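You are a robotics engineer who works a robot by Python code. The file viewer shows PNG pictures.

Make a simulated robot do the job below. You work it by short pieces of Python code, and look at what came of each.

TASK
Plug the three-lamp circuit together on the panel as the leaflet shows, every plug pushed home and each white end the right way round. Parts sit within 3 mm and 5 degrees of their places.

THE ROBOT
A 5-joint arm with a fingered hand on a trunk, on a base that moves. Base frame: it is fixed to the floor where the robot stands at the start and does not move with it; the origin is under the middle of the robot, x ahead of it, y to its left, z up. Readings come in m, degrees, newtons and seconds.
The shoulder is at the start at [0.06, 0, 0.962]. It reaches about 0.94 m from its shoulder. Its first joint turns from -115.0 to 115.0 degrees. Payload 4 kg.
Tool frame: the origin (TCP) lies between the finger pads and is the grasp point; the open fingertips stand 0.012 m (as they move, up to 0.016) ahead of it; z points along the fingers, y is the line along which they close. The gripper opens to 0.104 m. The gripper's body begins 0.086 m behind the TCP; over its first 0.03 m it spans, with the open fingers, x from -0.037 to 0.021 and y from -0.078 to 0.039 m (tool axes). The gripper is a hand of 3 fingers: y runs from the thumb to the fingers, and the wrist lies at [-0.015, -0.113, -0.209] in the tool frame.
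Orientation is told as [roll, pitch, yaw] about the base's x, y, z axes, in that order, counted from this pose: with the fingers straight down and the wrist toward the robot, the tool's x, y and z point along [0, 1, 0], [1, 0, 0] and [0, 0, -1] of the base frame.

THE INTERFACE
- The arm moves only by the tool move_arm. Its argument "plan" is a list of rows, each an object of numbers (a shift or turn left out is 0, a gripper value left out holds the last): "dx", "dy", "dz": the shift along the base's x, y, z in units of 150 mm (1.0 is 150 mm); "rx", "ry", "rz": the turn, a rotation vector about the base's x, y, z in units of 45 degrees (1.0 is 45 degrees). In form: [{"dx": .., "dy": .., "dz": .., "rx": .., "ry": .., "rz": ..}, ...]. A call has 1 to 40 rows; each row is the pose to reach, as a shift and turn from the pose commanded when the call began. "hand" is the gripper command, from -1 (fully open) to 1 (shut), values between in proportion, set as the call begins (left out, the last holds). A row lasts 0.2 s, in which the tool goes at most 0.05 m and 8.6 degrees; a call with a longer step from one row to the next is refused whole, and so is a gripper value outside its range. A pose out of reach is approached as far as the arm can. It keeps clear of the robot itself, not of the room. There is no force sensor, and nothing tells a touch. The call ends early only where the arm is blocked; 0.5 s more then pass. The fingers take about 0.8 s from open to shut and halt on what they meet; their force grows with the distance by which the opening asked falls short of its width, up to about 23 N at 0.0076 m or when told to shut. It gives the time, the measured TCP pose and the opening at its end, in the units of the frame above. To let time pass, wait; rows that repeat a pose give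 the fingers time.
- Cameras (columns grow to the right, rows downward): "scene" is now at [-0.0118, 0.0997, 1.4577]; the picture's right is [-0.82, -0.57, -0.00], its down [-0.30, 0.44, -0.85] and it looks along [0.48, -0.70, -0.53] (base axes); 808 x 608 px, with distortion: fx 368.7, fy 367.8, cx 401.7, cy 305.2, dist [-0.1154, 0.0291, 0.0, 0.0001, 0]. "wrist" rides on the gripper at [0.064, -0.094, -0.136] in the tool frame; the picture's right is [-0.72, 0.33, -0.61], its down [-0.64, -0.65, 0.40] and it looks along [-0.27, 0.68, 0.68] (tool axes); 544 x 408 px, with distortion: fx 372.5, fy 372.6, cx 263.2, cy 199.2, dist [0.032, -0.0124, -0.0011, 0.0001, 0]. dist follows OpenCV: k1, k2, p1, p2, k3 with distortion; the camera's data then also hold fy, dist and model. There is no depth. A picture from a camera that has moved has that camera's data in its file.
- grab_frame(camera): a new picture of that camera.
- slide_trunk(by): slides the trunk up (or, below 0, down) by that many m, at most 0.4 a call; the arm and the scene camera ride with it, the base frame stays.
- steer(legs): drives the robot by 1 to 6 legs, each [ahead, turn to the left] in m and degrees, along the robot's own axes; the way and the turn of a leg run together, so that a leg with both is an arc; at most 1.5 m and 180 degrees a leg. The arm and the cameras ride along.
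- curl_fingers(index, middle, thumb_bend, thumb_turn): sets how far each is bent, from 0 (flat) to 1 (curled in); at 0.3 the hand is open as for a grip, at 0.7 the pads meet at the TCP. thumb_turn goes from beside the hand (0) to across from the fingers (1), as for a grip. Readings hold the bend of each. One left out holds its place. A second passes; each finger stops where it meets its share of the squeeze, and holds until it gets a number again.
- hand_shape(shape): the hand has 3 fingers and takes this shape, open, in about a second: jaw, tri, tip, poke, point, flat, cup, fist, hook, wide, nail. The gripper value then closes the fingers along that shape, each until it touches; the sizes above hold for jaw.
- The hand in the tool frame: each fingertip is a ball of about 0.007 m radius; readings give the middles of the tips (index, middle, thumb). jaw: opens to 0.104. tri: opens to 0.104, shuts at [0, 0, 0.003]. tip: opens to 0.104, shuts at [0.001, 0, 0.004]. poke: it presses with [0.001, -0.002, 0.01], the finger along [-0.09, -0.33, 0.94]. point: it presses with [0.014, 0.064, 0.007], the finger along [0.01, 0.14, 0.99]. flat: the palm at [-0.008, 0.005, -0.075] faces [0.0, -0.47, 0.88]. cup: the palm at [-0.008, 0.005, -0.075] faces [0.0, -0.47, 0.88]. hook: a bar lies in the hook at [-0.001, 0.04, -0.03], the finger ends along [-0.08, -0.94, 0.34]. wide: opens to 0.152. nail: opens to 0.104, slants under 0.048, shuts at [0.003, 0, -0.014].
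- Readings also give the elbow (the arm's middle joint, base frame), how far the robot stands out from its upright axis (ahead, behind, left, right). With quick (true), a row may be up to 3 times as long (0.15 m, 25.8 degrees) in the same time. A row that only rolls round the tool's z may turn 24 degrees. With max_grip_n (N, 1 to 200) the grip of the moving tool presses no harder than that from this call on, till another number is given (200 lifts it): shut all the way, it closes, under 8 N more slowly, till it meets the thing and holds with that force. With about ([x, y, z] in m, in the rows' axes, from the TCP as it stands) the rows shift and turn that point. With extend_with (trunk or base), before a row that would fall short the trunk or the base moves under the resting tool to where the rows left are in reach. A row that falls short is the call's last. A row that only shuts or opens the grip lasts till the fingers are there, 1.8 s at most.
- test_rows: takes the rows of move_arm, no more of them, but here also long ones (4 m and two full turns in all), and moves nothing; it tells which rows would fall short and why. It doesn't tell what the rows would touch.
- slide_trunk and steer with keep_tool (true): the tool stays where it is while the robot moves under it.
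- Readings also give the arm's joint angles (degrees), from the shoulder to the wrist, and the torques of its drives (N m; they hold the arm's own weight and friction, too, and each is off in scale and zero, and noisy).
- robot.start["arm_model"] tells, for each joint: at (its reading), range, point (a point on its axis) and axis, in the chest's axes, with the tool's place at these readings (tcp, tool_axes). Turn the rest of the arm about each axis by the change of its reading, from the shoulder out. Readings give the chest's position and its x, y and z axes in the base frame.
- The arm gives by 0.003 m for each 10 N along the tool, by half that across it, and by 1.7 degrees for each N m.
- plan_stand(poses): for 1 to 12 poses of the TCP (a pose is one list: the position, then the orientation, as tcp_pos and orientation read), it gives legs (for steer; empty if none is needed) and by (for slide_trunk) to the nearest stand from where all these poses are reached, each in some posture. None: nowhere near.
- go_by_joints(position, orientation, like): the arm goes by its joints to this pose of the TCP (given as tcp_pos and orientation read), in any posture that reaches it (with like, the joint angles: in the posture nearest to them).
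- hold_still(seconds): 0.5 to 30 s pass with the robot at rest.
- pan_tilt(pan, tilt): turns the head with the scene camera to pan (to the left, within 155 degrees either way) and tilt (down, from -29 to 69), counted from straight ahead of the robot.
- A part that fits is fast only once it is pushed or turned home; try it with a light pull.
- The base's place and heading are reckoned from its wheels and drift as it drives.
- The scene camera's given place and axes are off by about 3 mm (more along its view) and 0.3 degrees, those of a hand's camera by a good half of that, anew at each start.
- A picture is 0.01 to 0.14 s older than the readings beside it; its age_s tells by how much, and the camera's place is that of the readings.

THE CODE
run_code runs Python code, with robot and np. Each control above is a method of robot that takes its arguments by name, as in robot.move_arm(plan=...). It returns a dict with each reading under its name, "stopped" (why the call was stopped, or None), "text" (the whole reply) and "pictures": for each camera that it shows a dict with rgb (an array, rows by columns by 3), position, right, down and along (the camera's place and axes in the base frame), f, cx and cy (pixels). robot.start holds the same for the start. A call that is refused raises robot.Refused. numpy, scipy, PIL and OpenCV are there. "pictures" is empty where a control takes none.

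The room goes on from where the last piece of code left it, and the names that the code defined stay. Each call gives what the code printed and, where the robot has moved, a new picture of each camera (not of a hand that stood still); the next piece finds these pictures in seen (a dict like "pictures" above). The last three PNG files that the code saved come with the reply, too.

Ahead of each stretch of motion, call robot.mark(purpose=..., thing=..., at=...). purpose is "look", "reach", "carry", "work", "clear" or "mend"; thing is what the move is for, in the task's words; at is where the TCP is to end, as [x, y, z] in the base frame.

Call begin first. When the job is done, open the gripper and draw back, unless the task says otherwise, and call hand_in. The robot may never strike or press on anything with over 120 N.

Request:
begin()

```text
The code runs in /workdir/runs/start0.
clock: 0.0
tcp_pos: [-0.0663, -0.6106, 1.0195]
orientation: [0.2, 0.0, -103.1]
grip_width: 0.1034
shape: jaw
bend: [0.3, 0.3, 0.3, 0.97]
fingertips: [[0.0056, 0.058, 0.0031], [-0.0106, 0.0586, 0.0047], [0.0002, -0.0599, 0.0017]]
joint angles: [102.9, 20.9, 0.0, 81.5, 0.0, 40.6, 0.1]
joint torques: [0.62, -15.33, -0.04, -8.17, 0.3, -0.54, 0.2]
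elbow: [0.0223, -0.1511, 1.2669]
trunk travel left (down, up): [-0.475, 0.515]
robot x, y, heading: [0.0005, -0.0008, 0.1]
stands out: [0.286, 0.286, 0.326, 0.684]
chest position: [-0.0018, 0.0011, 0.9658]
chest axes: [[1.0, -0.0001, 0.0017], [0.0001, 1.0, -0.0006], [-0.0017, 0.0006, 1.0]]
head pan, tilt: [-55.6, 31.9]
at 0 s; pictures: scene, wrist
```

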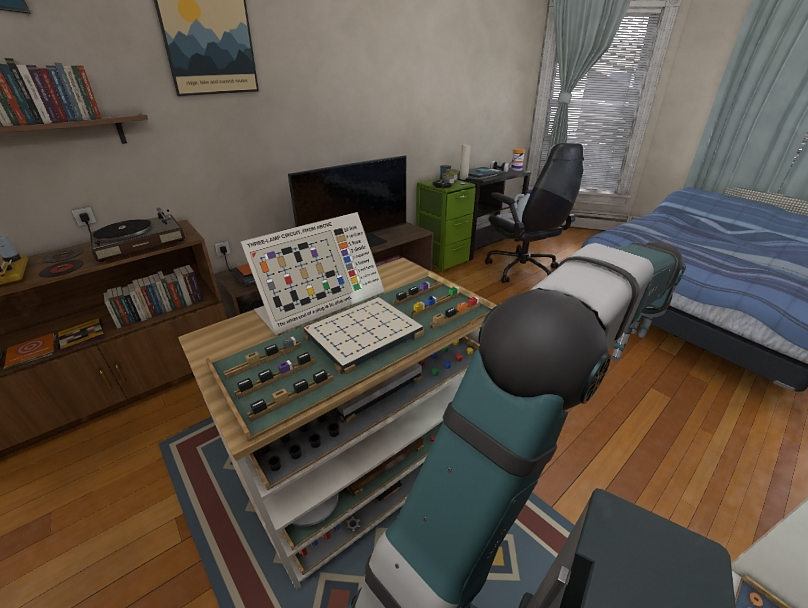

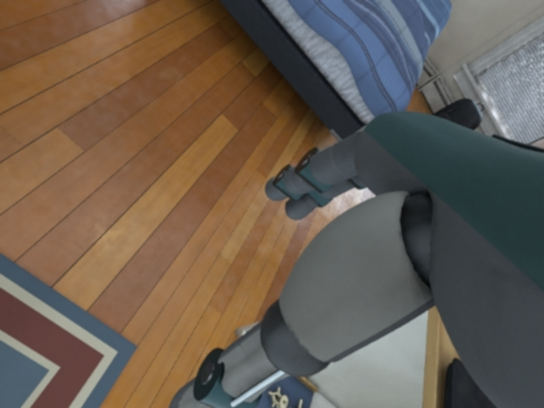

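```python
import numpy as np, cv2, json
from PIL import Image
s=robot.start
for k,v in s.items():
    if k!='pictures': print(k, v)
for c,p in s['pictures'].items():
    print(c,{k:(v if k!='rgb' else v.shape) for k,v in p.items()})
im=s['pictures']['scene']['rgb']
Image.fromarray(im[190:450,170:520]).resize((1400,1040),Image.LANCZOS).save('a.png')
print([m for m in dir(robot) if not m.startswith('_')])
```

```text
stopped None
text clock: 0.0
tcp_pos: [-0.0663, -0.6106, 1.0195]
orientation: [0.2, 0.0, -103.1]
grip_width: 0.1034
shape: jaw
bend: [0.3, 0.3, 0.3, 0.97]
fingertips: [[0.0056, 0.058, 0.0031], [-0.0106, 0.0586, 0.0047], [0.0002, -0.0599, 0.0017]]
joint angles: [102.9, 20.9, 0.0, 81.5, 0.0, 40.6, 0.1]
joint torques: [0.62, -15.33, -0.04, -8.17, 0.3, -0.54, 0.2]
elbow: [0.0223, -0.1511, 1.2669]
trunk travel left (down, up): [-0.475, 0.515]
robot x, y, heading: [0.0005, -0.0008, 0.1]
stands out: [0.286, 0.286, 0.326, 0.684]
chest position: [-0.0018, 0.0011, 0.9658]
chest axes: [[1.0, -0.0001, 0.0017], [0.0001, 1.0, -0.0006], [-0.0017, 0.0006, 1.0]]
head pan, tilt: [-55.6, 31.9]
clock 0.0
tcp_pos [-0.0663, -0.6106, 1.0195]
orientation [0.2, 0.0, -103.1]
grip_width 0.1034
shape jaw
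bend [0.3, 0.3, 0.3, 0.97]
fingertips [[0.0056, 0.058, 0.0031], [-0.0106, 0.0586, 0.0047], [0.0002, -0.0599, 0.0017]]
joint angles [102.9, 20.9, 0.0, 81.5, 0.0, 40.6, 0.1]
joint torques [0.62, -15.33, -0.04, -8.17, 0.3, -0.54, 0.2]
elbow [0.0223, -0.1511, 1.2669]
trunk travel left (down, up) [-0.475, 0.515]
robot x, y, heading [0.0005, -0.0008, 0.1]
stands out [0.286, 0.286, 0.326, 0.684]
chest position [-0.0018, 0.0011, 0.9658]
chest axes [[1.0, -0.0001, 0.0017], [0.0001, 1.0, -0.0006], [-0.0017, 0.0006, 1.0]]
head pan, tilt [-55.6, 31.9]
arm_model {'at': [102.94, 20.9, 0.0, 81.54, 0.0, 40.58, 0.11], 'range': [[-112.0, 112.0], [-18.0, 155.0], [0.0, 0.0], [2.0, 147.0], [0.0, 0.0], [-115.0, 115.0], [-172.0, 172.0]], 'point': [[0.0614, -0.0005, -0.1037], [0.0616, -0.0005, -0.0037], [0.0536, -0.036, 0.0914], [0.0272, -0.1527, 0.2999], [0.0006, -0.2686, 0.312], [-0.0522, -0.4981, 0.26], [-0.0617, -0.5391, 0.2041]], 'axis': [[-0.0017, 0.0006, -1.0], [0.9746, -0.2239, -0.0017], [0.0, 0.0, 0.0], [0.9746, -0.2239, -0.0017], [0.0, 0.0, 0.0], [0.9746, -0.2239, -0.0017], [-0.136, -0.5858, -0.799]], 'slides': [False, False, False, False, False, False, False], 'tcp': [-0.0632, -0.6119, 0.0507], 'tool_axes': [[0.9743, -0.2254, -0.0006], [-0.2254, -0.9743, -0.0006], [-0.0005, 0.0007, -1.0]]}
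scene {'position': array([-0.0118,  0.0997,  1.4577]), 'right': array([-0.825 , -0.5651, -0.0011]), 'down': array([-0.2974,  0.4357, -0.8496]), 'along': array([ 0.4806, -0.7006, -0.5275]), 'f': 368.7, 'cx': 401.7, 'cy': 305.2, 'fy': 367.8, 'dist': array([-1.154e-01,  2.910e-02,  0.000e+00,  1.000e-04,  0.000e+00]), 'model': 'radial', 'age_s': 0.036, 'rgb': (608, 808, 3)}
wrist {'position': array([ 0.0156, -0.5337,  1.1553]), 'right': array([-0.7758, -0.1549,  0.6116]), 'down': array([-0.4756,  0.7804, -0.4058]), 'along': array([-0.4145, -0.6057, -0.6792]), 'f': 372.5, 'cx': 263.2, 'cy': 199.2, 'fy': 372.6, 'dist': array([ 0.032 , -0.0124, -0.0011,  0.0001,  0.    ]), 'model': 'radial', 'age_s': 0.04, 'rgb': (408, 544, 3)}
['Refused', 'start']
at 0 s; pictures: a.png
```

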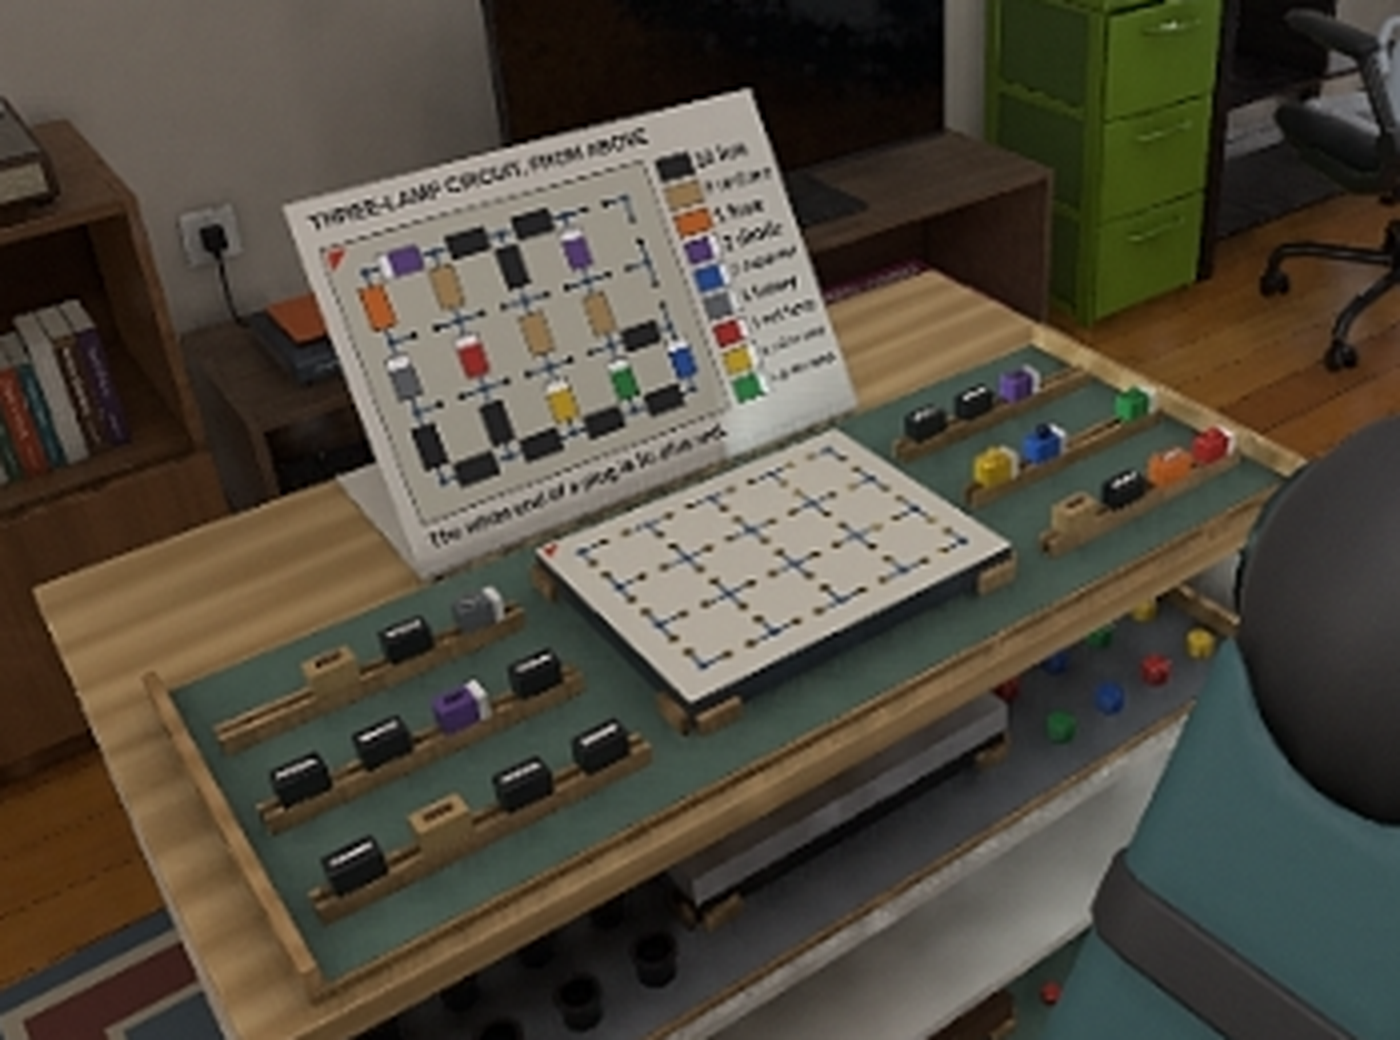

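```python
from scipy.spatial.transform import Rotation as Rot
from scipy.optimize import least_squares
np.set_printoptions(precision=4,suppress=True,linewidth=150)
def KD(p): return np.array([[p['f'],0,p['cx']],[0,p.get('fy',p['f']),p['cy']],[0,0,1.]]),np.array(p['dist'],float)
def camR(p):
    R=np.array([p['right'],p['down'],p['along']]).T
    U,_,V=np.linalg.svd(R); return U@V
def rays(p,px):
    K,D=KD(p); px=np.array(px,float).reshape(-1,1,2)
    n=cv2.undistortPointsIter(px,K,D,None,None,(3,50,1e-9)).reshape(-1,2)
    return np.c_[n,np.ones(len(n))]@camR(p).T
def onz(p,px,z):
    r=rays(p,px); o=np.array(p['position']); return o+r*((z-o[2])/r[:,2])[:,None]
def proj(p,X):
    K,D=KD(p); Xc=(np.array(X,float).reshape(-1,3)-p['position'])@camR(p)
    return cv2.projectPoints(Xc,np.zeros(3),np.zeros(3),K,D)[0].reshape(-1,2)
def crop(im,x0,y0,x1,y1,k,name,grid=0):
    a=np.array(Image.fromarray(im[y0:y1,x0:x1]).resize((int((x1-x0)*k),int((y1-y0)*k)),Image.BICUBIC))
    if grid:
        for x in range((x0//grid+1)*grid,x1,grid):
            X=int((x-x0+.5)*k); cv2.line(a,(X,0),(X,8),(255,255,0),1); cv2.putText(a,str(x),(X-12,20),0,.4,(255,255,0),1)
        for y in range((y0//grid+1)*grid,y1,grid):
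            Y=int((y-y0+.5)*k); cv2.line(a,(0,Y),(8,Y),(255,255,0),1); cv2.putText(a,str(y),(10,Y+4),0,.4,(255,255,0),1)
    if name: Image.fromarray(a).save(name)
    return a
S0=s['pictures']['scene']
crop(S0['rgb'],150,400,450,608,4,'a.png',20)
crop(S0['rgb'],235,205,395,340,8,'b.png',20)
print(onz(S0,[[297,588]],0))
for z in (0.7,0.75,0.8,0.85):
    print(z); print(onz(S0,[[178.5,337],[231,458],[402,257],[304,327.5],[378.5,297],[423,326],[343,365]],z))
```

```text
[[ 0.5644 -0.0972 -0.    ]]
0.7
[[ 1.2127 -0.2819  0.7   ]
 [ 0.6231 -0.1013  0.7   ]
 [ 0.9336 -1.2816  0.7   ]
 [ 0.8816 -0.5844  0.7   ]
 [ 0.7916 -0.9057  0.7   ]
 [ 0.5358 -0.833   0.7   ]
 [ 0.6297 -0.513   0.7   ]]
0.75
[[ 1.1319 -0.2567  0.75  ]
 [ 0.5812 -0.088   0.75  ]
 [ 0.8712 -1.1904  0.75  ]
 [ 0.8227 -0.5392  0.75  ]
 [ 0.7386 -0.8394  0.75  ]
 [ 0.4997 -0.7715  0.75  ]
 [ 0.5874 -0.4726  0.75  ]]
0.8
[[ 1.051  -0.2316  0.8   ]
 [ 0.5393 -0.0747  0.8   ]
 [ 0.8088 -1.0993  0.8   ]
 [ 0.7637 -0.4941  0.8   ]
 [ 0.6856 -0.773   0.8   ]
 [ 0.4636 -0.7099  0.8   ]
 [ 0.545  -0.4321  0.8   ]]
0.85
[[ 0.9702 -0.2064  0.85  ]
 [ 0.4974 -0.0615  0.85  ]
 [ 0.7464 -1.0081  0.85  ]
 [ 0.7048 -0.4489  0.85  ]
 [ 0.6326 -0.7067  0.85  ]
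 [ 0.4274 -0.6484  0.85  ]
 [ 0.5027 -0.3917  0.85  ]]
at 0 s; pictures: a.png, b.png
```

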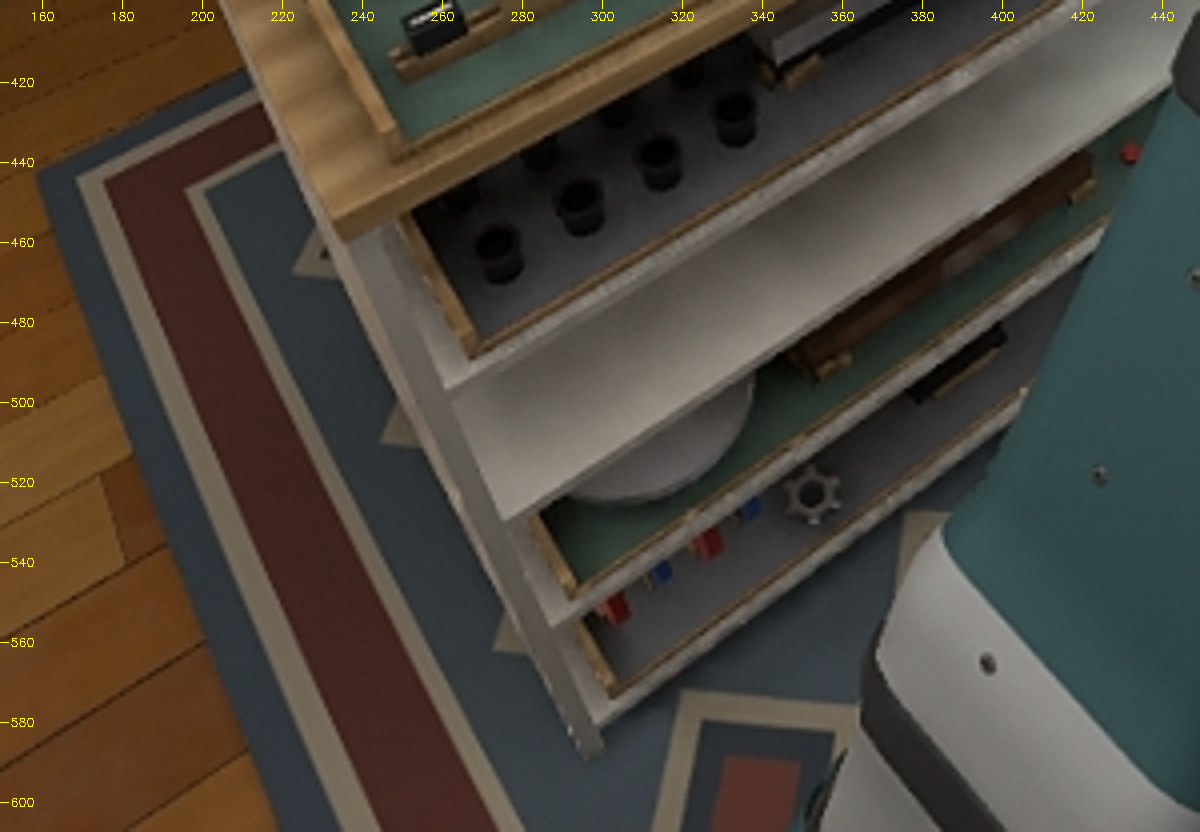

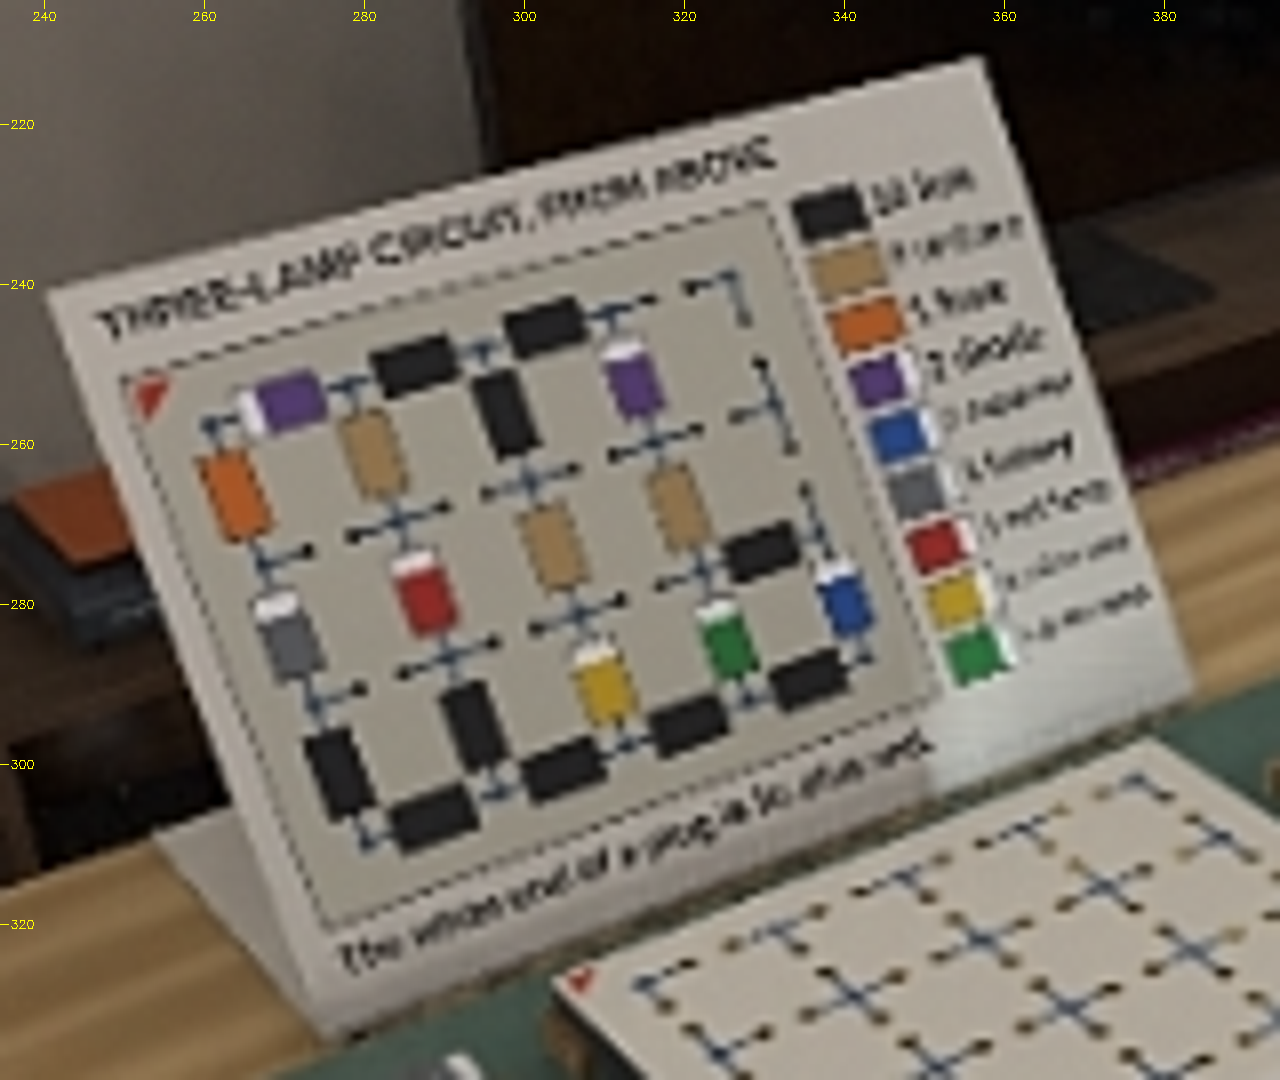

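```python
robot.mark(purpose="look",thing="floor room in front of the trolley",at=[-0.066,-0.611,1.02])
r=robot.pan_tilt(pan=10,tilt=62)
print(r['text'])
L1=robot.grab_frame(camera='scene')['pictures']['scene']
Image.fromarray(L1['rgb']).save('a.png')
r=robot.pan_tilt(pan=-125,tilt=50)
L2=robot.grab_frame(camera='scene')['pictures']['scene']
for p in (L1,L2): print({k:v for k,v in p.items() if k!='rgb'})
```

```text
clock: 1.8
tcp_pos: [-0.0665, -0.6098, 1.021]
orientation: [0.2, 0.0, -103.2]
grip_width: 0.1034
shape: jaw
bend: [0.3, 0.3, 0.3, 0.97]
fingertips: [[0.0056, 0.058, 0.0031], [-0.0106, 0.0586, 0.0047], [0.0002, -0.0599, 0.0017]]
joint angles: [102.9, 20.7, 0.0, 81.7, 0.0, 40.5, 0.2]
joint torques: [0.12, -14.87, -0.09, -8.85, 0.34, -0.41, 0.14]
elbow: [0.0239, -0.1514, 1.2648]
trunk travel left (down, up): [-0.475, 0.515]
robot x, y, heading: [0.0004, -0.0008, 0.1]
stands out: [0.286, 0.287, 0.326, 0.683]
chest position: [-0.0016, 0.0005, 0.9647]
chest axes: [[1.0, -0.0002, 0.0021], [0.0002, 1.0, -0.0012], [-0.0021, 0.0012, 1.0]]
head pan, tilt: [10.1, 62.0]
{'position': array([0.0004, 0.1858, 1.4162]), 'right': array([ 0.1744, -0.9847,  0.0015]), 'down': array([-0.8682, -0.1545, -0.4715]), 'along': array([ 0.4645,  0.0809, -0.8819]), 'f': 368.7, 'cx': 401.7, 'cy': 305.2, 'fy': 367.8, 'dist': array([-0.1154,  0.0291,  0.    ,  0.0001,  0.    ]), 'model': 'radial', 'age_s': 0.037}
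{'position': array([-0.1078,  0.1124,  1.4307]), 'right': array([-0.8188,  0.574 , -0.0031]), 'down': array([ 0.4418,  0.6267, -0.6419]), 'along': array([-0.3665, -0.527 , -0.7668]), 'f': 368.7, 'cx': 401.7, 'cy': 305.2, 'fy': 367.8, 'dist': array([-0.1154,  0.0291,  0.    ,  0.0001,  0.    ]), 'model': 'radial', 'age_s': 0.018}
at 4 s; pictures: scene, wrist, a.png
```

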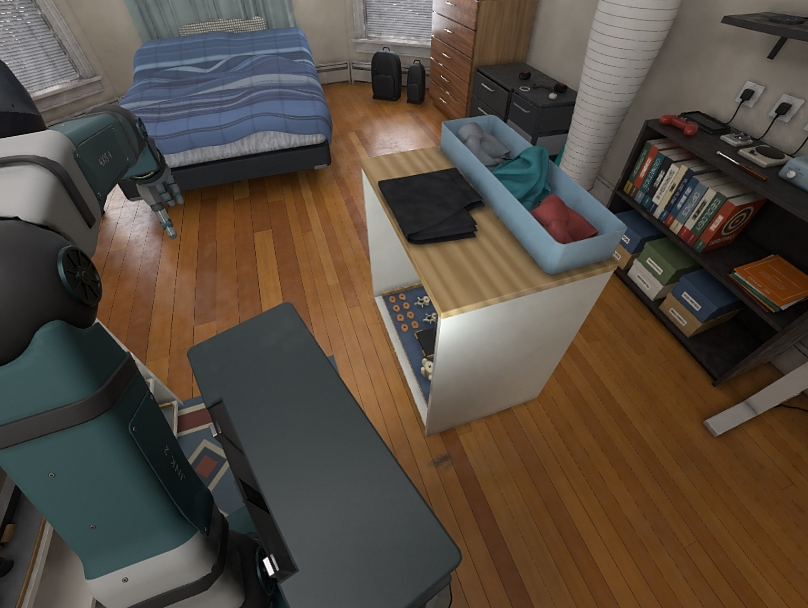

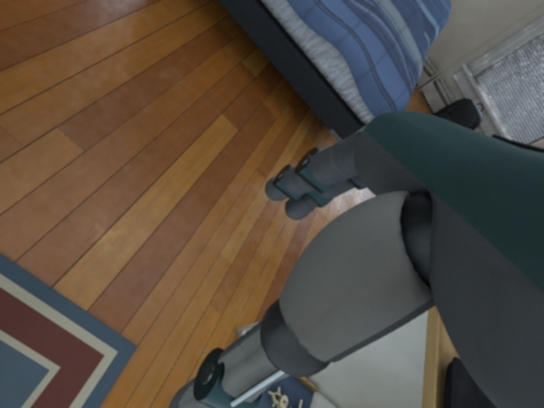

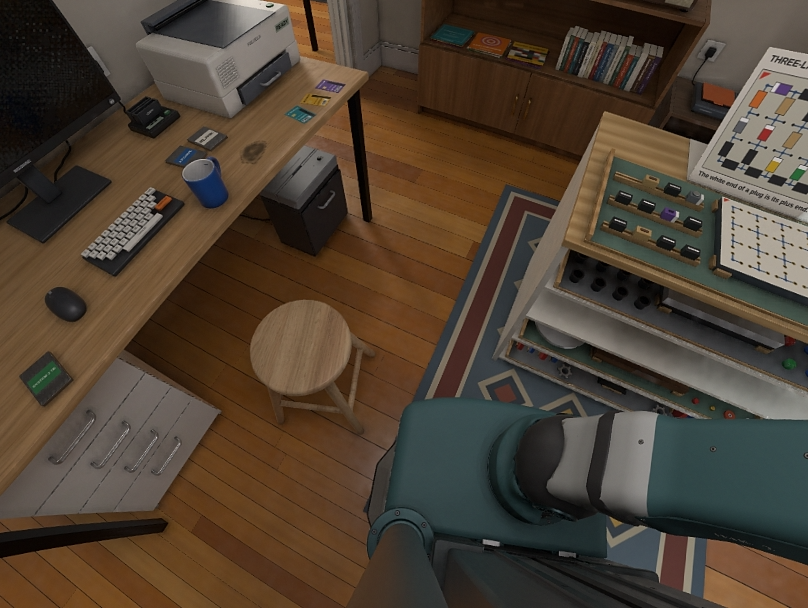

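```python
robot.mark(purpose="look",thing="finger travel for the plug grip",at=[-0.066,-0.611,1.02])
PR=[]
for a in [dict(index=0.5,middle=0.6,thumb_bend=0.42),dict(index=0.7,middle=0.76,thumb_bend=0.5),dict(index=0.82,middle=0.9,thumb_bend=0.5)]:
    r=robot.curl_fingers(**a)
    print(a,r['bend'],r['fingertips'],r['grip_width'])
    w=robot.grab_frame(camera='wrist')['pictures']['wrist']
    sc=robot.grab_frame(camera='scene')['pictures']['scene']
    PR.append((r,w,sc))
Image.fromarray(np.hstack([p[1]['rgb'] for p in PR])).save('a.png')
Image.fromarray(np.hstack([crop(p[2]['rgb'],110,140,210,250,5,None) for p in PR])).save('b.png')
```

```text
{'index': 0.5, 'middle': 0.6, 'thumb_bend': 0.42} [0.5, 0.6, 0.44, 0.98] [[0.0059, 0.0325, 0.0037], [-0.0107, 0.0203, 0.0032], [0.0031, -0.0452, 0.003]] 0.0624
{'index': 0.7, 'middle': 0.76, 'thumb_bend': 0.5} [0.69, 0.76, 0.55, 0.98] [[0.0058, 0.008, 0.0039], [-0.0095, -0.0049, -0.0081], [0.0044, -0.0338, 0.0032]] 0.0279
{'index': 0.82, 'middle': 0.9, 'thumb_bend': 0.5} [0.77, 0.87, 0.55, 0.98] [[0.0044, -0.008, -0.0082], [-0.01, -0.0165, -0.0321], [0.0041, -0.0352, 0.0025]] 0.0139
at 9 s; pictures: scene, wrist, a.png, b.png
```

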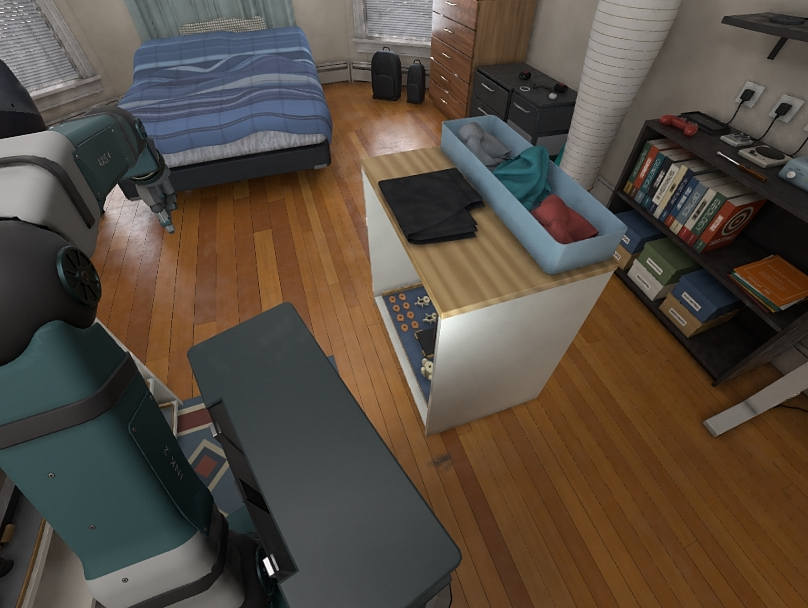

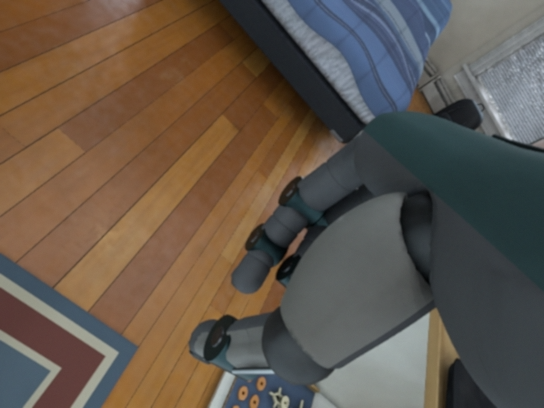

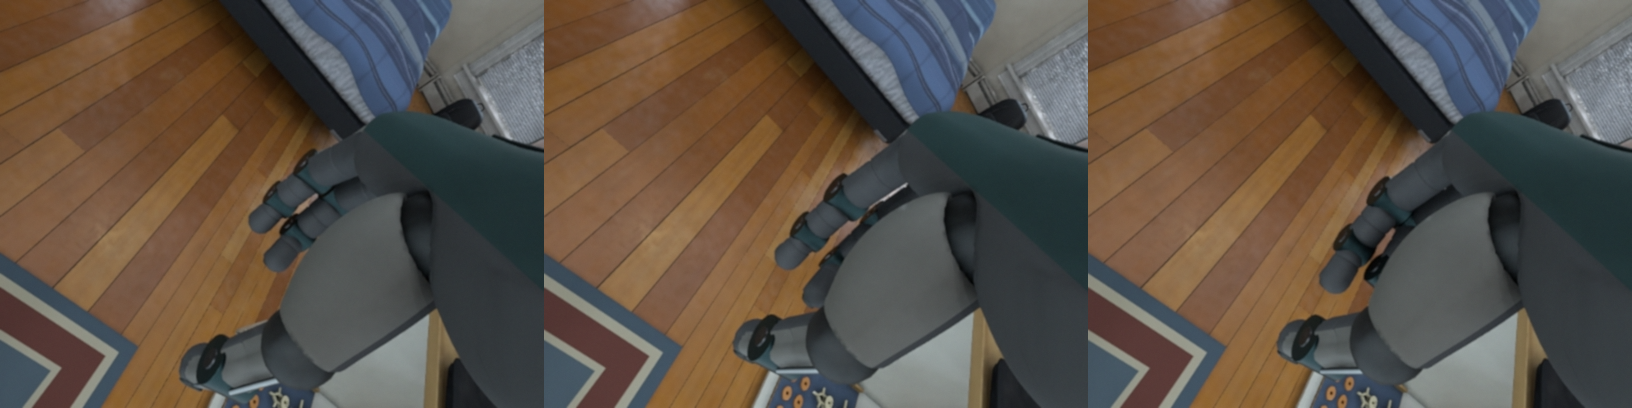

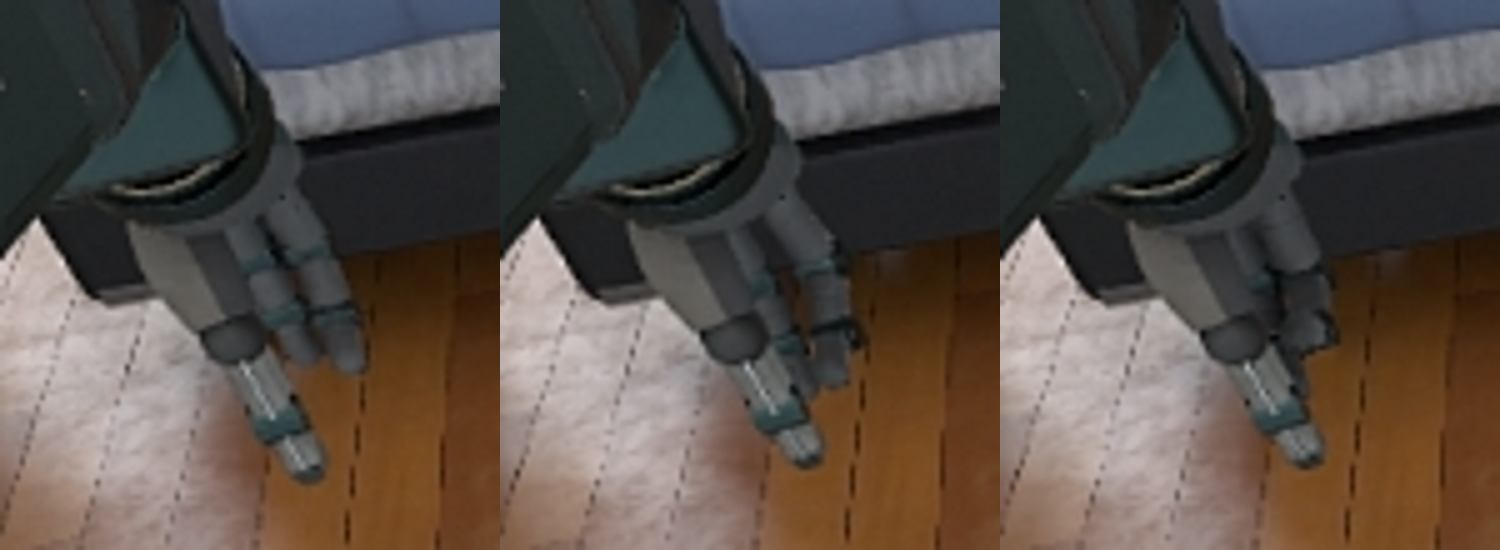

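```python
W0=s['pictures']['wrist']
ims=[W0['rgb']]+[p[1]['rgb'] for p in PR]
Image.fromarray(np.vstack([np.hstack([crop(ims[i],220,130,370,310,4,None,20) for i in (0,1)]),np.hstack([crop(ims[i],220,130,370,310,4,None,20) for i in (2,3)])])).save('a.png')
Image.fromarray(np.hstack([crop(ims[i],160,280,340,408,4,None,20) for i in (1,3)])).save('b.png')
R0=np.array([[0,1,0],[1,0,0],[0,0,-1.]]).T
def toolR(o): return Rot.from_euler('xyz',o,degrees=True).as_matrix()@R0
def toolO(R): return Rot.from_matrix(R@R0.T).as_euler('xyz',degrees=True)
for r_,w in [(s,W0)]+[(p[0],p[1]) for p in PR]:
    Rt=toolR(r_['orientation']); t=np.array(r_['tcp_pos'])
    print(Rt.T@(w['position']-t)); print(Rt.T@camR(w))
    print(proj(w,np.array(r_['fingertips'])@Rt.T+t))
```

```text
[ 0.0628 -0.0935 -0.1356]
[[-0.7184 -0.6416 -0.2688]
 [ 0.3267 -0.6523  0.6839]
 [-0.6141  0.4035  0.6783]]
[[272.6743 188.467 ]
 [290.8934 206.8806]
 [183.0462 407.3738]]
[ 0.0637 -0.0948 -0.1371]
[[-0.7189 -0.6416 -0.2674]
 [ 0.3271 -0.6517  0.6843]
 [-0.6134  0.4045  0.6784]]
[[257.2509 219.9144]
 [272.979  255.7541]
 [195.7767 362.1062]]
[ 0.064  -0.0935 -0.1355]
[[-0.7185 -0.6418 -0.268 ]
 [ 0.327  -0.6518  0.6842]
 [-0.6138  0.404   0.6782]]
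[[241.2676 256.2755]
 [271.2007 290.6723]
 [206.6814 336.4055]]
[ 0.064  -0.0936 -0.1355]
[[-0.7185 -0.6418 -0.268 ]
 [ 0.3271 -0.6518  0.6842]
 [-0.6138  0.404   0.6783]]
[[246.3533 277.7853]
 [302.3559 301.2906]
 [206.9083 339.5486]]
at 9 s; pictures: a.png, b.png
```

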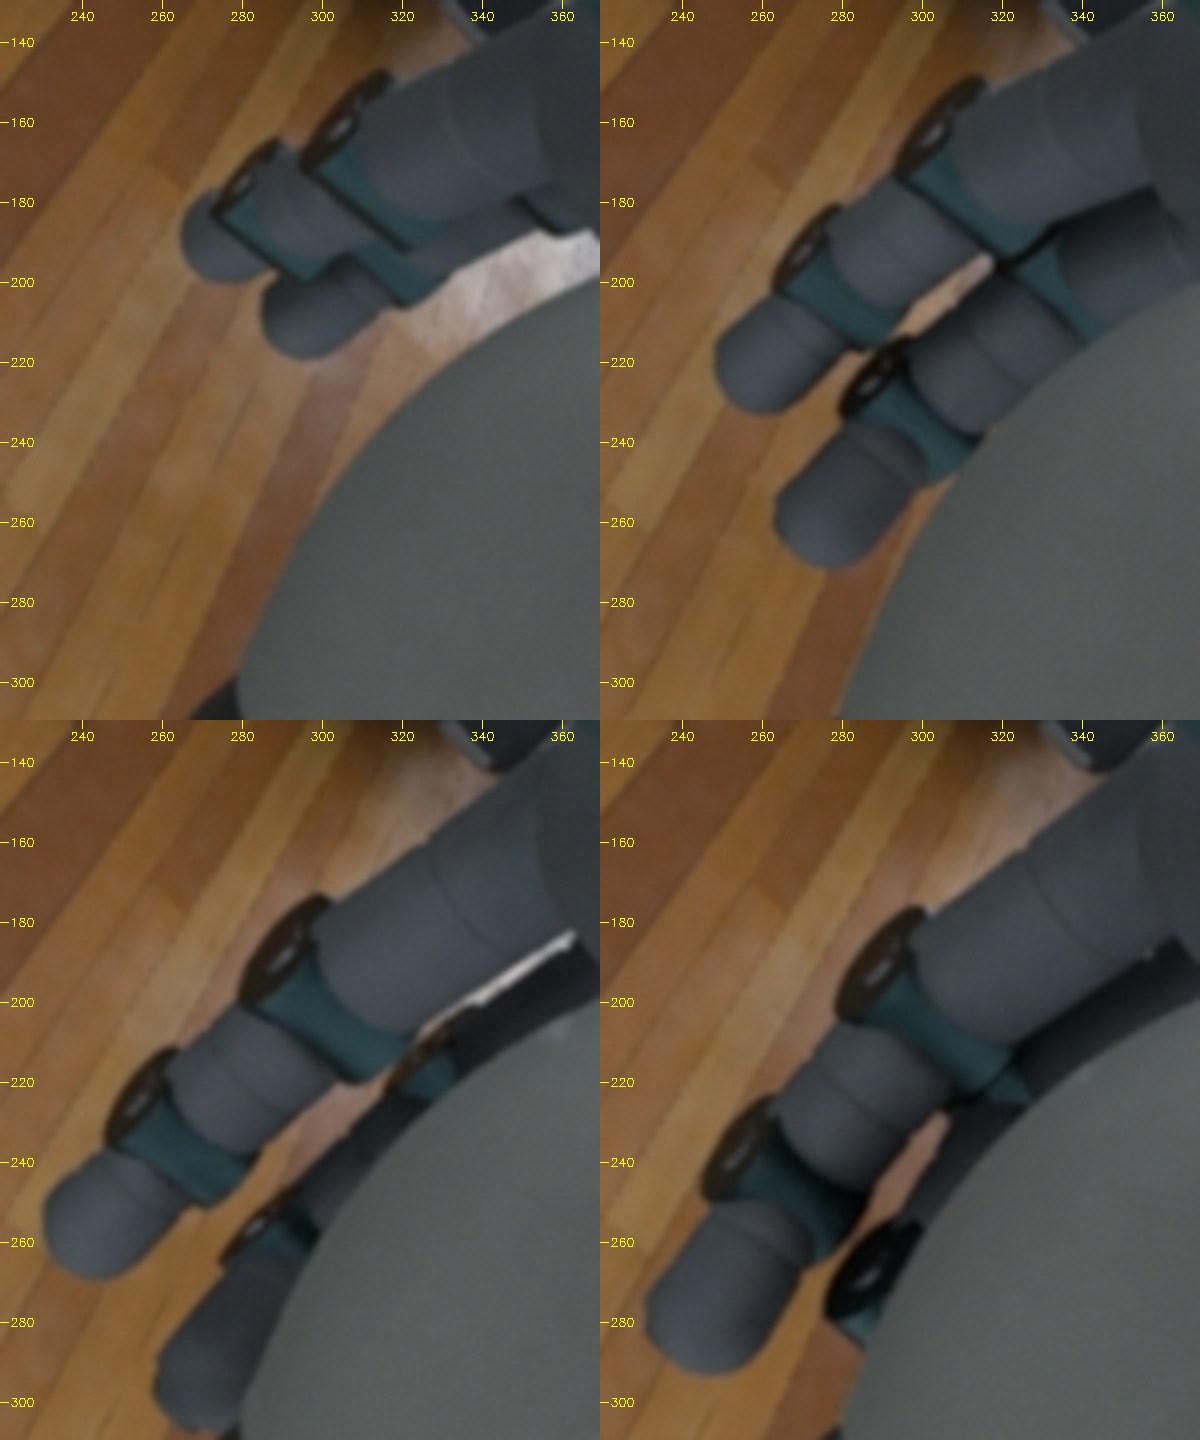

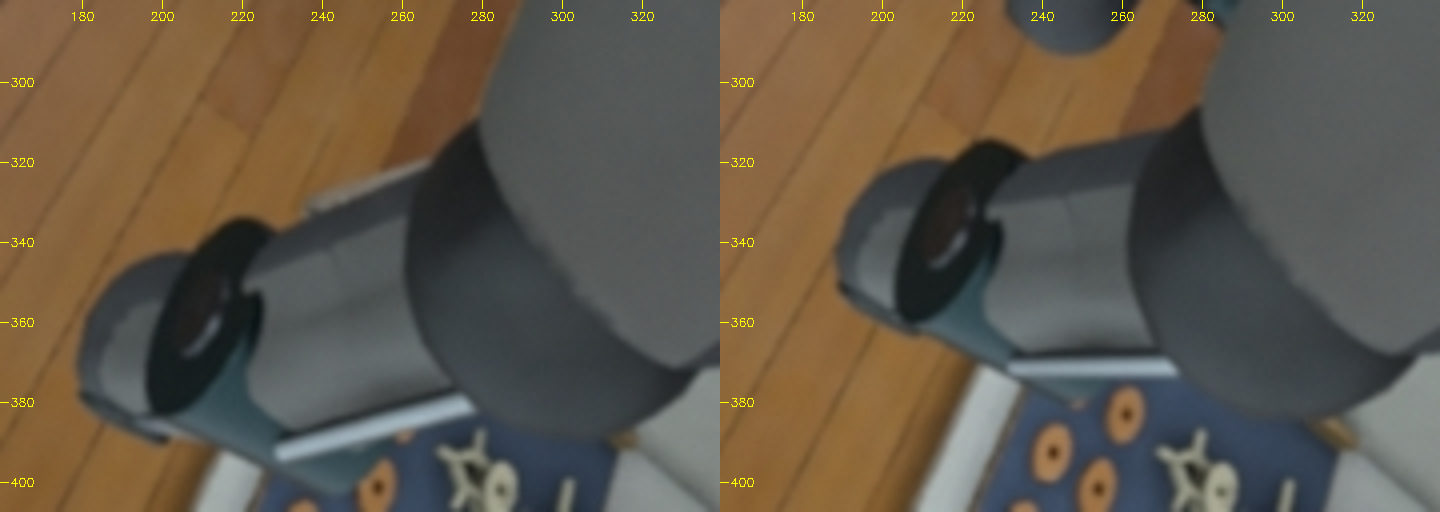

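```python
WT=dict(W0); WT['position']=np.array([0.064,-0.0937,-0.1357])
Rc=np.array([[-0.7185,-0.6418,-0.268],[0.3271,-0.6518,0.6842],[-0.6138,0.404,0.6782]])
WT['right'],WT['down'],WT['along']=Rc.T
def onx(px,x):
    r=rays(WT,px); o=WT['position']; return o+r*((x-o[0])/r[:,0])[:,None]
c37,s37=0.799,0.602
def hd(P): P=np.array(P).reshape(-1,3); return np.c_[P[:,0],c37*P[:,1]-s37*P[:,2],s37*P[:,1]+c37*P[:,2]]
tips=[[0.0056,0.058,0.0031],[0.0059,0.0325,0.0037],[0.0058,0.008,0.0039],[0.0044,-0.008,-0.0082]]
for xd,xp in((0.013,0.0145),(0.0145,0.016),(0.016,0.018)):
  print(xd)
  for tp,pip,dip in zip(tips,[(305,161),(303.5,162.5),(290.5,188),(289,191)],[(280,175.5),(270,192),(255,225),(254.5,238)]):
    P=onx([pip],xp)[0];D=onx([dip],xd)[0]
    print(P[1:],D[1:],tp[1:],np.linalg.norm((P-D)[1:]).round(4),np.linalg.norm((D-tp)[1:]).round(4),hd([P,D,tp])[:,1:].ravel())
for xd in (0.012,0.014,0.016):
    for px,tp in (((211,358),[0.0031,-0.0452,0.003]),((217,337),[0.0041,-0.0352,0.0025])):
        D=onx([px],xd)[0]; print(xd,D,np.linalg.norm((D-tp)[1:]),hd([D,tp]).ravel())
print(onz(L1,[[499,357]],0),onz(S0,[[297,588]],0))
print('stool top',onz(L1,[[301,346],[250,346],[352,346]],0.45),'feet',onz(L1,[[281,422],[361,432],[374,352]],0))
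print('cab',onz(L2,[[427,435],[537,400],[375,300]],0))
for z in (0.76,0.78,0.8): print(onz(L1,[[564,240],[604,112]],z),onz(S0,[[231,456],[178.5,337]],z))
```

```text
0.013
[ 0.0442 -0.0363] [ 0.0518 -0.0129] [0.058, 0.0031] 0.0246 0.0172 [ 0.0571 -0.0024  0.0491  0.0209  0.0445  0.0374]
[ 0.0436 -0.0354] [ 0.0397 -0.0106] [0.0325, 0.0037] 0.0252 0.016 [ 0.0562 -0.0021  0.0381  0.0155  0.0237  0.0225]
[ 0.0259 -0.0337] [ 0.015  -0.0119] [0.008, 0.0039] 0.0243 0.0173 [ 0.0409 -0.0113  0.0191 -0.0005  0.004   0.0079]
[ 0.0239 -0.0335] [ 0.0039 -0.0179] [-0.008, -0.0082] 0.0253 0.0154 [ 0.0393 -0.0124  0.0139 -0.0119 -0.0015 -0.0114]
0.0145
[ 0.04   -0.0393] [ 0.0475 -0.0165] [0.058, 0.0031] 0.024 0.0223 [ 0.0556 -0.0073  0.0479  0.0154  0.0445  0.0374]
[ 0.0395 -0.0385] [ 0.0358 -0.0142] [0.0325, 0.0037] 0.0245 0.0182 [ 0.0547 -0.007   0.0372  0.0102  0.0237  0.0225]
[ 0.0222 -0.0368] [ 0.0118 -0.0156] [0.008, 0.0039] 0.0236 0.0198 [ 0.0399 -0.016   0.0188 -0.0054  0.004   0.0079]
[ 0.0203 -0.0366] [ 0.001  -0.0214] [-0.008, -0.0082] 0.0246 0.016 [ 0.0383 -0.017   0.0137 -0.0164 -0.0015 -0.0114]
0.016
[ 0.0344 -0.0433] [ 0.0432 -0.0201] [0.058, 0.0031] 0.0248 0.0275 [ 0.0536 -0.0139  0.0467  0.0099  0.0445  0.0374]
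[ 0.0339 -0.0425] [ 0.0319 -0.0179] [0.0325, 0.0037] 0.0247 0.0216 [ 0.0527 -0.0136  0.0362  0.0048  0.0237  0.0225]
[ 0.0174 -0.0409] [ 0.0086 -0.0192] [0.008, 0.0039] 0.0234 0.0231 [ 0.0385 -0.0222  0.0184 -0.0102  0.004   0.0079]
[ 0.0156 -0.0407] [-0.0018 -0.0248] [-0.008, -0.0082] 0.0236 0.0177 [ 0.037  -0.0232  0.0135 -0.0209 -0.0015 -0.0114]
0.012 [ 0.012  -0.0509 -0.0252] 0.02876885075188928 [ 0.012  -0.0255 -0.0508  0.0031 -0.0379 -0.0248]
0.012 [ 0.012  -0.0432 -0.0228] 0.026505759714320787 [ 0.012  -0.0208 -0.0442  0.0041 -0.0296 -0.0192]
0.014 [ 0.014  -0.0526 -0.0294] 0.033270298625782256 [ 0.014  -0.0243 -0.0552  0.0031 -0.0379 -0.0248]
0.014 [ 0.014  -0.0452 -0.0271] 0.031238120579437388 [ 0.014  -0.0198 -0.0488  0.0041 -0.0296 -0.0192]
0.016 [ 0.016  -0.0542 -0.0337] 0.037785201694658696 [ 0.016  -0.023  -0.0596  0.0031 -0.0379 -0.0248]
0.016 [ 0.016  -0.0471 -0.0314] 0.03597720180880963 [ 0.016  -0.0187 -0.0535  0.0041 -0.0296 -0.0192]
[[ 0.5789 -0.1182  0.    ]] [[ 0.5644 -0.0972 -0.    ]]
stool top [[0.3301 0.5322 0.45  ]
 [0.3027 0.6785 0.45  ]
 [0.3563 0.3894 0.45  ]] feet [[0.1693 0.6793 0.    ]
 [0.1912 0.3714 0.    ]
 [0.5124 0.3893 0.    ]]
cab [[-0.4885 -0.2643  0.    ]
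 [-0.9588 -0.1106  0.    ]
 [-0.6998 -0.9783  0.    ]]
[[ 0.5789 -0.0912  0.76  ]
 [ 1.1215 -0.2496  0.76  ]] [[ 0.5774 -0.0885  0.76  ]
 [ 1.1157 -0.2517  0.76  ]]
[[ 0.5613 -0.0828  0.78  ]
 [ 1.0873 -0.2363  0.78  ]] [[ 0.5605 -0.0831  0.78  ]
 [ 1.0834 -0.2416  0.78  ]]
[[ 0.5437 -0.0744  0.8   ]
 [ 1.0531 -0.223   0.8   ]] [[ 0.5436 -0.0777  0.8   ]
 [ 1.051  -0.2316  0.8   ]]
at 9 s; pictures: none, as the robot has not moved
```

```python
zt=0.775
def big(p): return np.array(p,float)/4+[170-.375,190-.375]
pc=onz(S0,big([[537,549],[833,428],[1012,543],[692,703]]),zt+0.033)
O=pc.mean(0); eu=(pc[1]-pc[0]+pc[2]-pc[3]); eu/=np.linalg.norm(eu); ev=np.cross([0,0,1],eu)
print(O,np.degrees(np.arctan2(eu[1],eu[0])))
T=lambda P:np.c_[(P-O)@eu,(P-O)@ev]
print('panel',T(pc))
print('top',T(onz(S0,[[231,456],[178.5,337],[402,257]],zt)),T(onz(S0,big([[1240,530],[700,785]]),zt)))
pl=[[328,660],[404,630],[478,598],[300,770],[383,733],[462,697],[535,664],[353,855],[440,810],[522,773],[600,737],[925,416],[973,394],[1020,374],[995,458],[1045,437],[1135,395],[1076,505],[1123,481],[1170,457],[1215,434]]
print(T(onz(S0,big(pl),zt+0.04)))
print('leaflet base',T(onz(S0,big([[421,578],[858,410]]),zt)))
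print('robot',T(np.array([[0,0,0.]])))
print('cab',T(np.array([[-0.4885,-0.2643,0],[-0.6998,-0.9783,0]])))
```

```text
[ 0.609  -0.5946  0.808 ] -105.59212746470371
panel [[-0.1416  0.1142]
 [ 0.1432  0.1141]
 [ 0.1436 -0.1141]
 [-0.1453 -0.1142]]
top [[-0.4794 -0.1798]
 [-0.4672  0.3705]
 [ 0.4679  0.3704]] [[ 0.3321 -0.1875]
 [-0.167  -0.1524]]
[[-0.3218  0.0772]
 [-0.2661  0.0751]
 [-0.2081  0.0761]
 [-0.3772 -0.0185]
 [-0.3213 -0.0189]
 [-0.2651 -0.0187]
 [-0.2108 -0.0187]
 [-0.3785 -0.1096]
 [-0.3217 -0.1075]
 [-0.2673 -0.11  ]
 [-0.2127 -0.1118]
 [ 0.2099  0.0693]
 [ 0.268   0.0719]
 [ 0.3258  0.0724]
 [ 0.2096 -0.0216]
 [ 0.2651 -0.0238]
 [ 0.3777 -0.0226]
 [ 0.211  -0.1154]
 [ 0.2652 -0.1149]
 [ 0.3224 -0.1145]
 [ 0.3802 -0.114 ]]
leaflet base [[-0.2137  0.1832]
 [ 0.2137  0.1713]]
robot [[-0.409  -0.7464]]
cab [[-0.0232 -1.1459]
 [ 0.7214 -1.1575]]
at 9 s; pictures: none, as the robot has not moved
```

```python
AM=s['arm_model']; JI=[0,1,3,5,6]
def fk(q,chest=None):
    R=np.eye(3); t=np.zeros(3); pts=[]
    for i in JI:
        a=np.array(AM['axis'][i]); a=a/np.linalg.norm(a); p=np.array(AM['point'][i])
        pts.append(R@p+t)
        Ri=Rot.from_rotvec(a*np.radians(q[i]-AM['at'][i])).as_matrix()
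        t=R@(p-Ri@p)+t; R=R@Ri
    P=R@np.array(AM['tcp'])+t; Rt=R@np.array(AM['tool_axes']).T
    if chest is not None:
        C=np.array(chest['chest axes']).T; c=np.array(chest['chest position'])
        return C@P+c,C@Rt,[C@p+c for p in pts]
    return P,Rt,pts
ax=np.array(AM['tool_axes'])@np.array(AM['axis'][6]); ax/=np.linalg.norm(ax); print(ax,np.degrees(np.arctan2(ax[1],ax[2])))
P_,R_,pts=fk(s['joint angles'],s); print(P_,pts)
print('links',np.linalg.norm(pts[2]-pts[1]),np.linalg.norm(pts[3]-pts[2]),R_.T@(pts[3]-P_))
BETA=np.degrees(np.arctan2(ax[1],ax[2]))
cb,sb=np.cos(np.radians(BETA)),np.sin(np.radians(BETA))
# hand frame H: (x,h,d); columns in tool axes
TH=np.array([[1,0,0],[0,cb,-sb],[0,sb,cb]]).T
def handR(az):
    a=np.radians(az); h=np.array([np.cos(a),np.sin(a),0]); d=np.array([0,0,-1.])
    return np.array([np.cross(h,d),h,d]).T
def Rup(az): return handR(az)@TH.T
print(toolO(Rup(0)), TH.T@(R_.T@(pts[3]-P_)))
def ik(P,R,q0,chest):
    def f(x):
        q=np.zeros(7); q[JI]=x; p,r,_=fk(q,chest)
        return np.r_[(p-P)*1000,Rot.from_matrix(r@R.T).as_rotvec()*200]
    o=least_squares(f,np.array(q0,float)[JI]); q=np.zeros(7); q[JI]=o.x; return q,o.fun
# ready pose (robot frame now): TCP 0.30 ahead, 0.30 right
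Pr=np.array([0.30,-0.30,0.93]); 
print(ik(Pr,Rup(0),s['joint angles'],s))
print(robot.plan_stand(poses=[list(Pr)+list(toolO(Rup(0)))]))
```

```text
[0.     0.6018 0.7986] 37.00214204577763
[-0.0647 -0.6109  1.017 ] [array([0.0598, 0.0005, 0.8622]), array([0.0598, 0.0006, 0.9622]), array([ 0.025 , -0.1514,  1.2658]), array([-0.0542, -0.4969,  1.2263]), array([-0.0635, -0.538 ,  1.1704])]
links 0.34135242471545474 0.35664763649661096 [-0.0151 -0.1135 -0.2092]
[ 0.     37.0021  0.    ] [-0.0151  0.0353 -0.2354]
(array([ 48.8829,   8.2684,   0.    , 108.6571,   0.    ,  63.0757, -48.8841]), array([ 0.    ,  0.    , -0.    ,  0.0077, -0.0088, -0.    ]))
{'stopped': None, 'text': 'legs: []\nby: 0.0', 'legs': [], 'by': 0.0, 'pictures': {}}
at 9 s; pictures: scene, wrist
```

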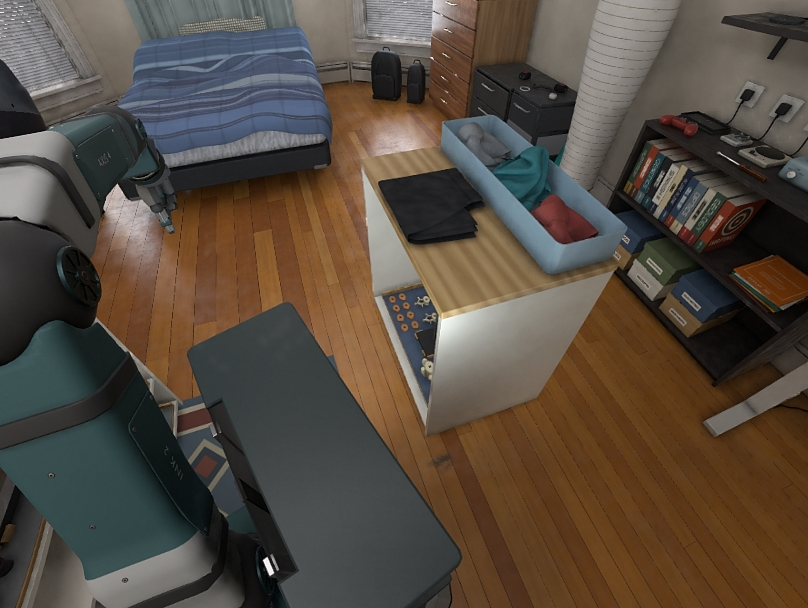

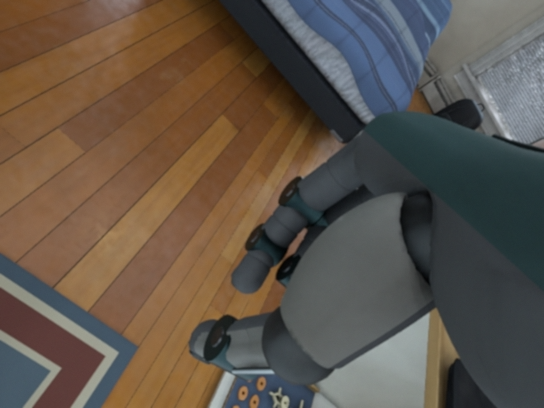

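```python
stand=O+eu*0.0+ev*(-0.515)
tgt=O+eu*0.28+ev*(-0.135); tgt[2]=0.96
robot.mark(purpose="reach",thing="first link in the right rack",at=[float(x) for x in tgt])
r=robot.slide_trunk(by=0.08); print(r['stopped'])
r=robot.go_by_joints(position=[0.38,-0.28,0.96],orientation=[0,37.0,0]); print(r['text'])
```

```text
None
clock: 12.9
tcp_pos: [0.3789, -0.2802, 0.9599]
orientation: [0.0, 36.9, 0.0]
grip_width: 0.0147
shape: fingers
bend: [0.82, 0.9, 0.43, 1.0]
fingertips: [[0.0038, -0.0136, -0.0187], [-0.0089, -0.0145, -0.0391], [0.0041, -0.0352, 0.0025]]
joint angles: [39.5, 18.8, 0.0, 103.9, 0.0, 57.2, -39.6]
joint torques: [0.15, -12.69, -0.09, -7.33, 0.34, 0.3, 0.13]
elbow: [0.1717, -0.0943, 1.3499]
trunk travel left (down, up): [-0.555, 0.435]
robot x, y, heading: [0.0004, -0.0008, 0.1]
stands out: [0.473, 0.286, 0.326, 0.351]
chest position: [-0.0018, -0.0001, 1.0465]
chest axes: [[1.0, -0.0002, 0.0016], [0.0002, 1.0, -0.0004], [-0.0016, 0.0004, 1.0]]
head pan, tilt: [-125.0, 50.1]
at 13 s; pictures: scene, wrist
```

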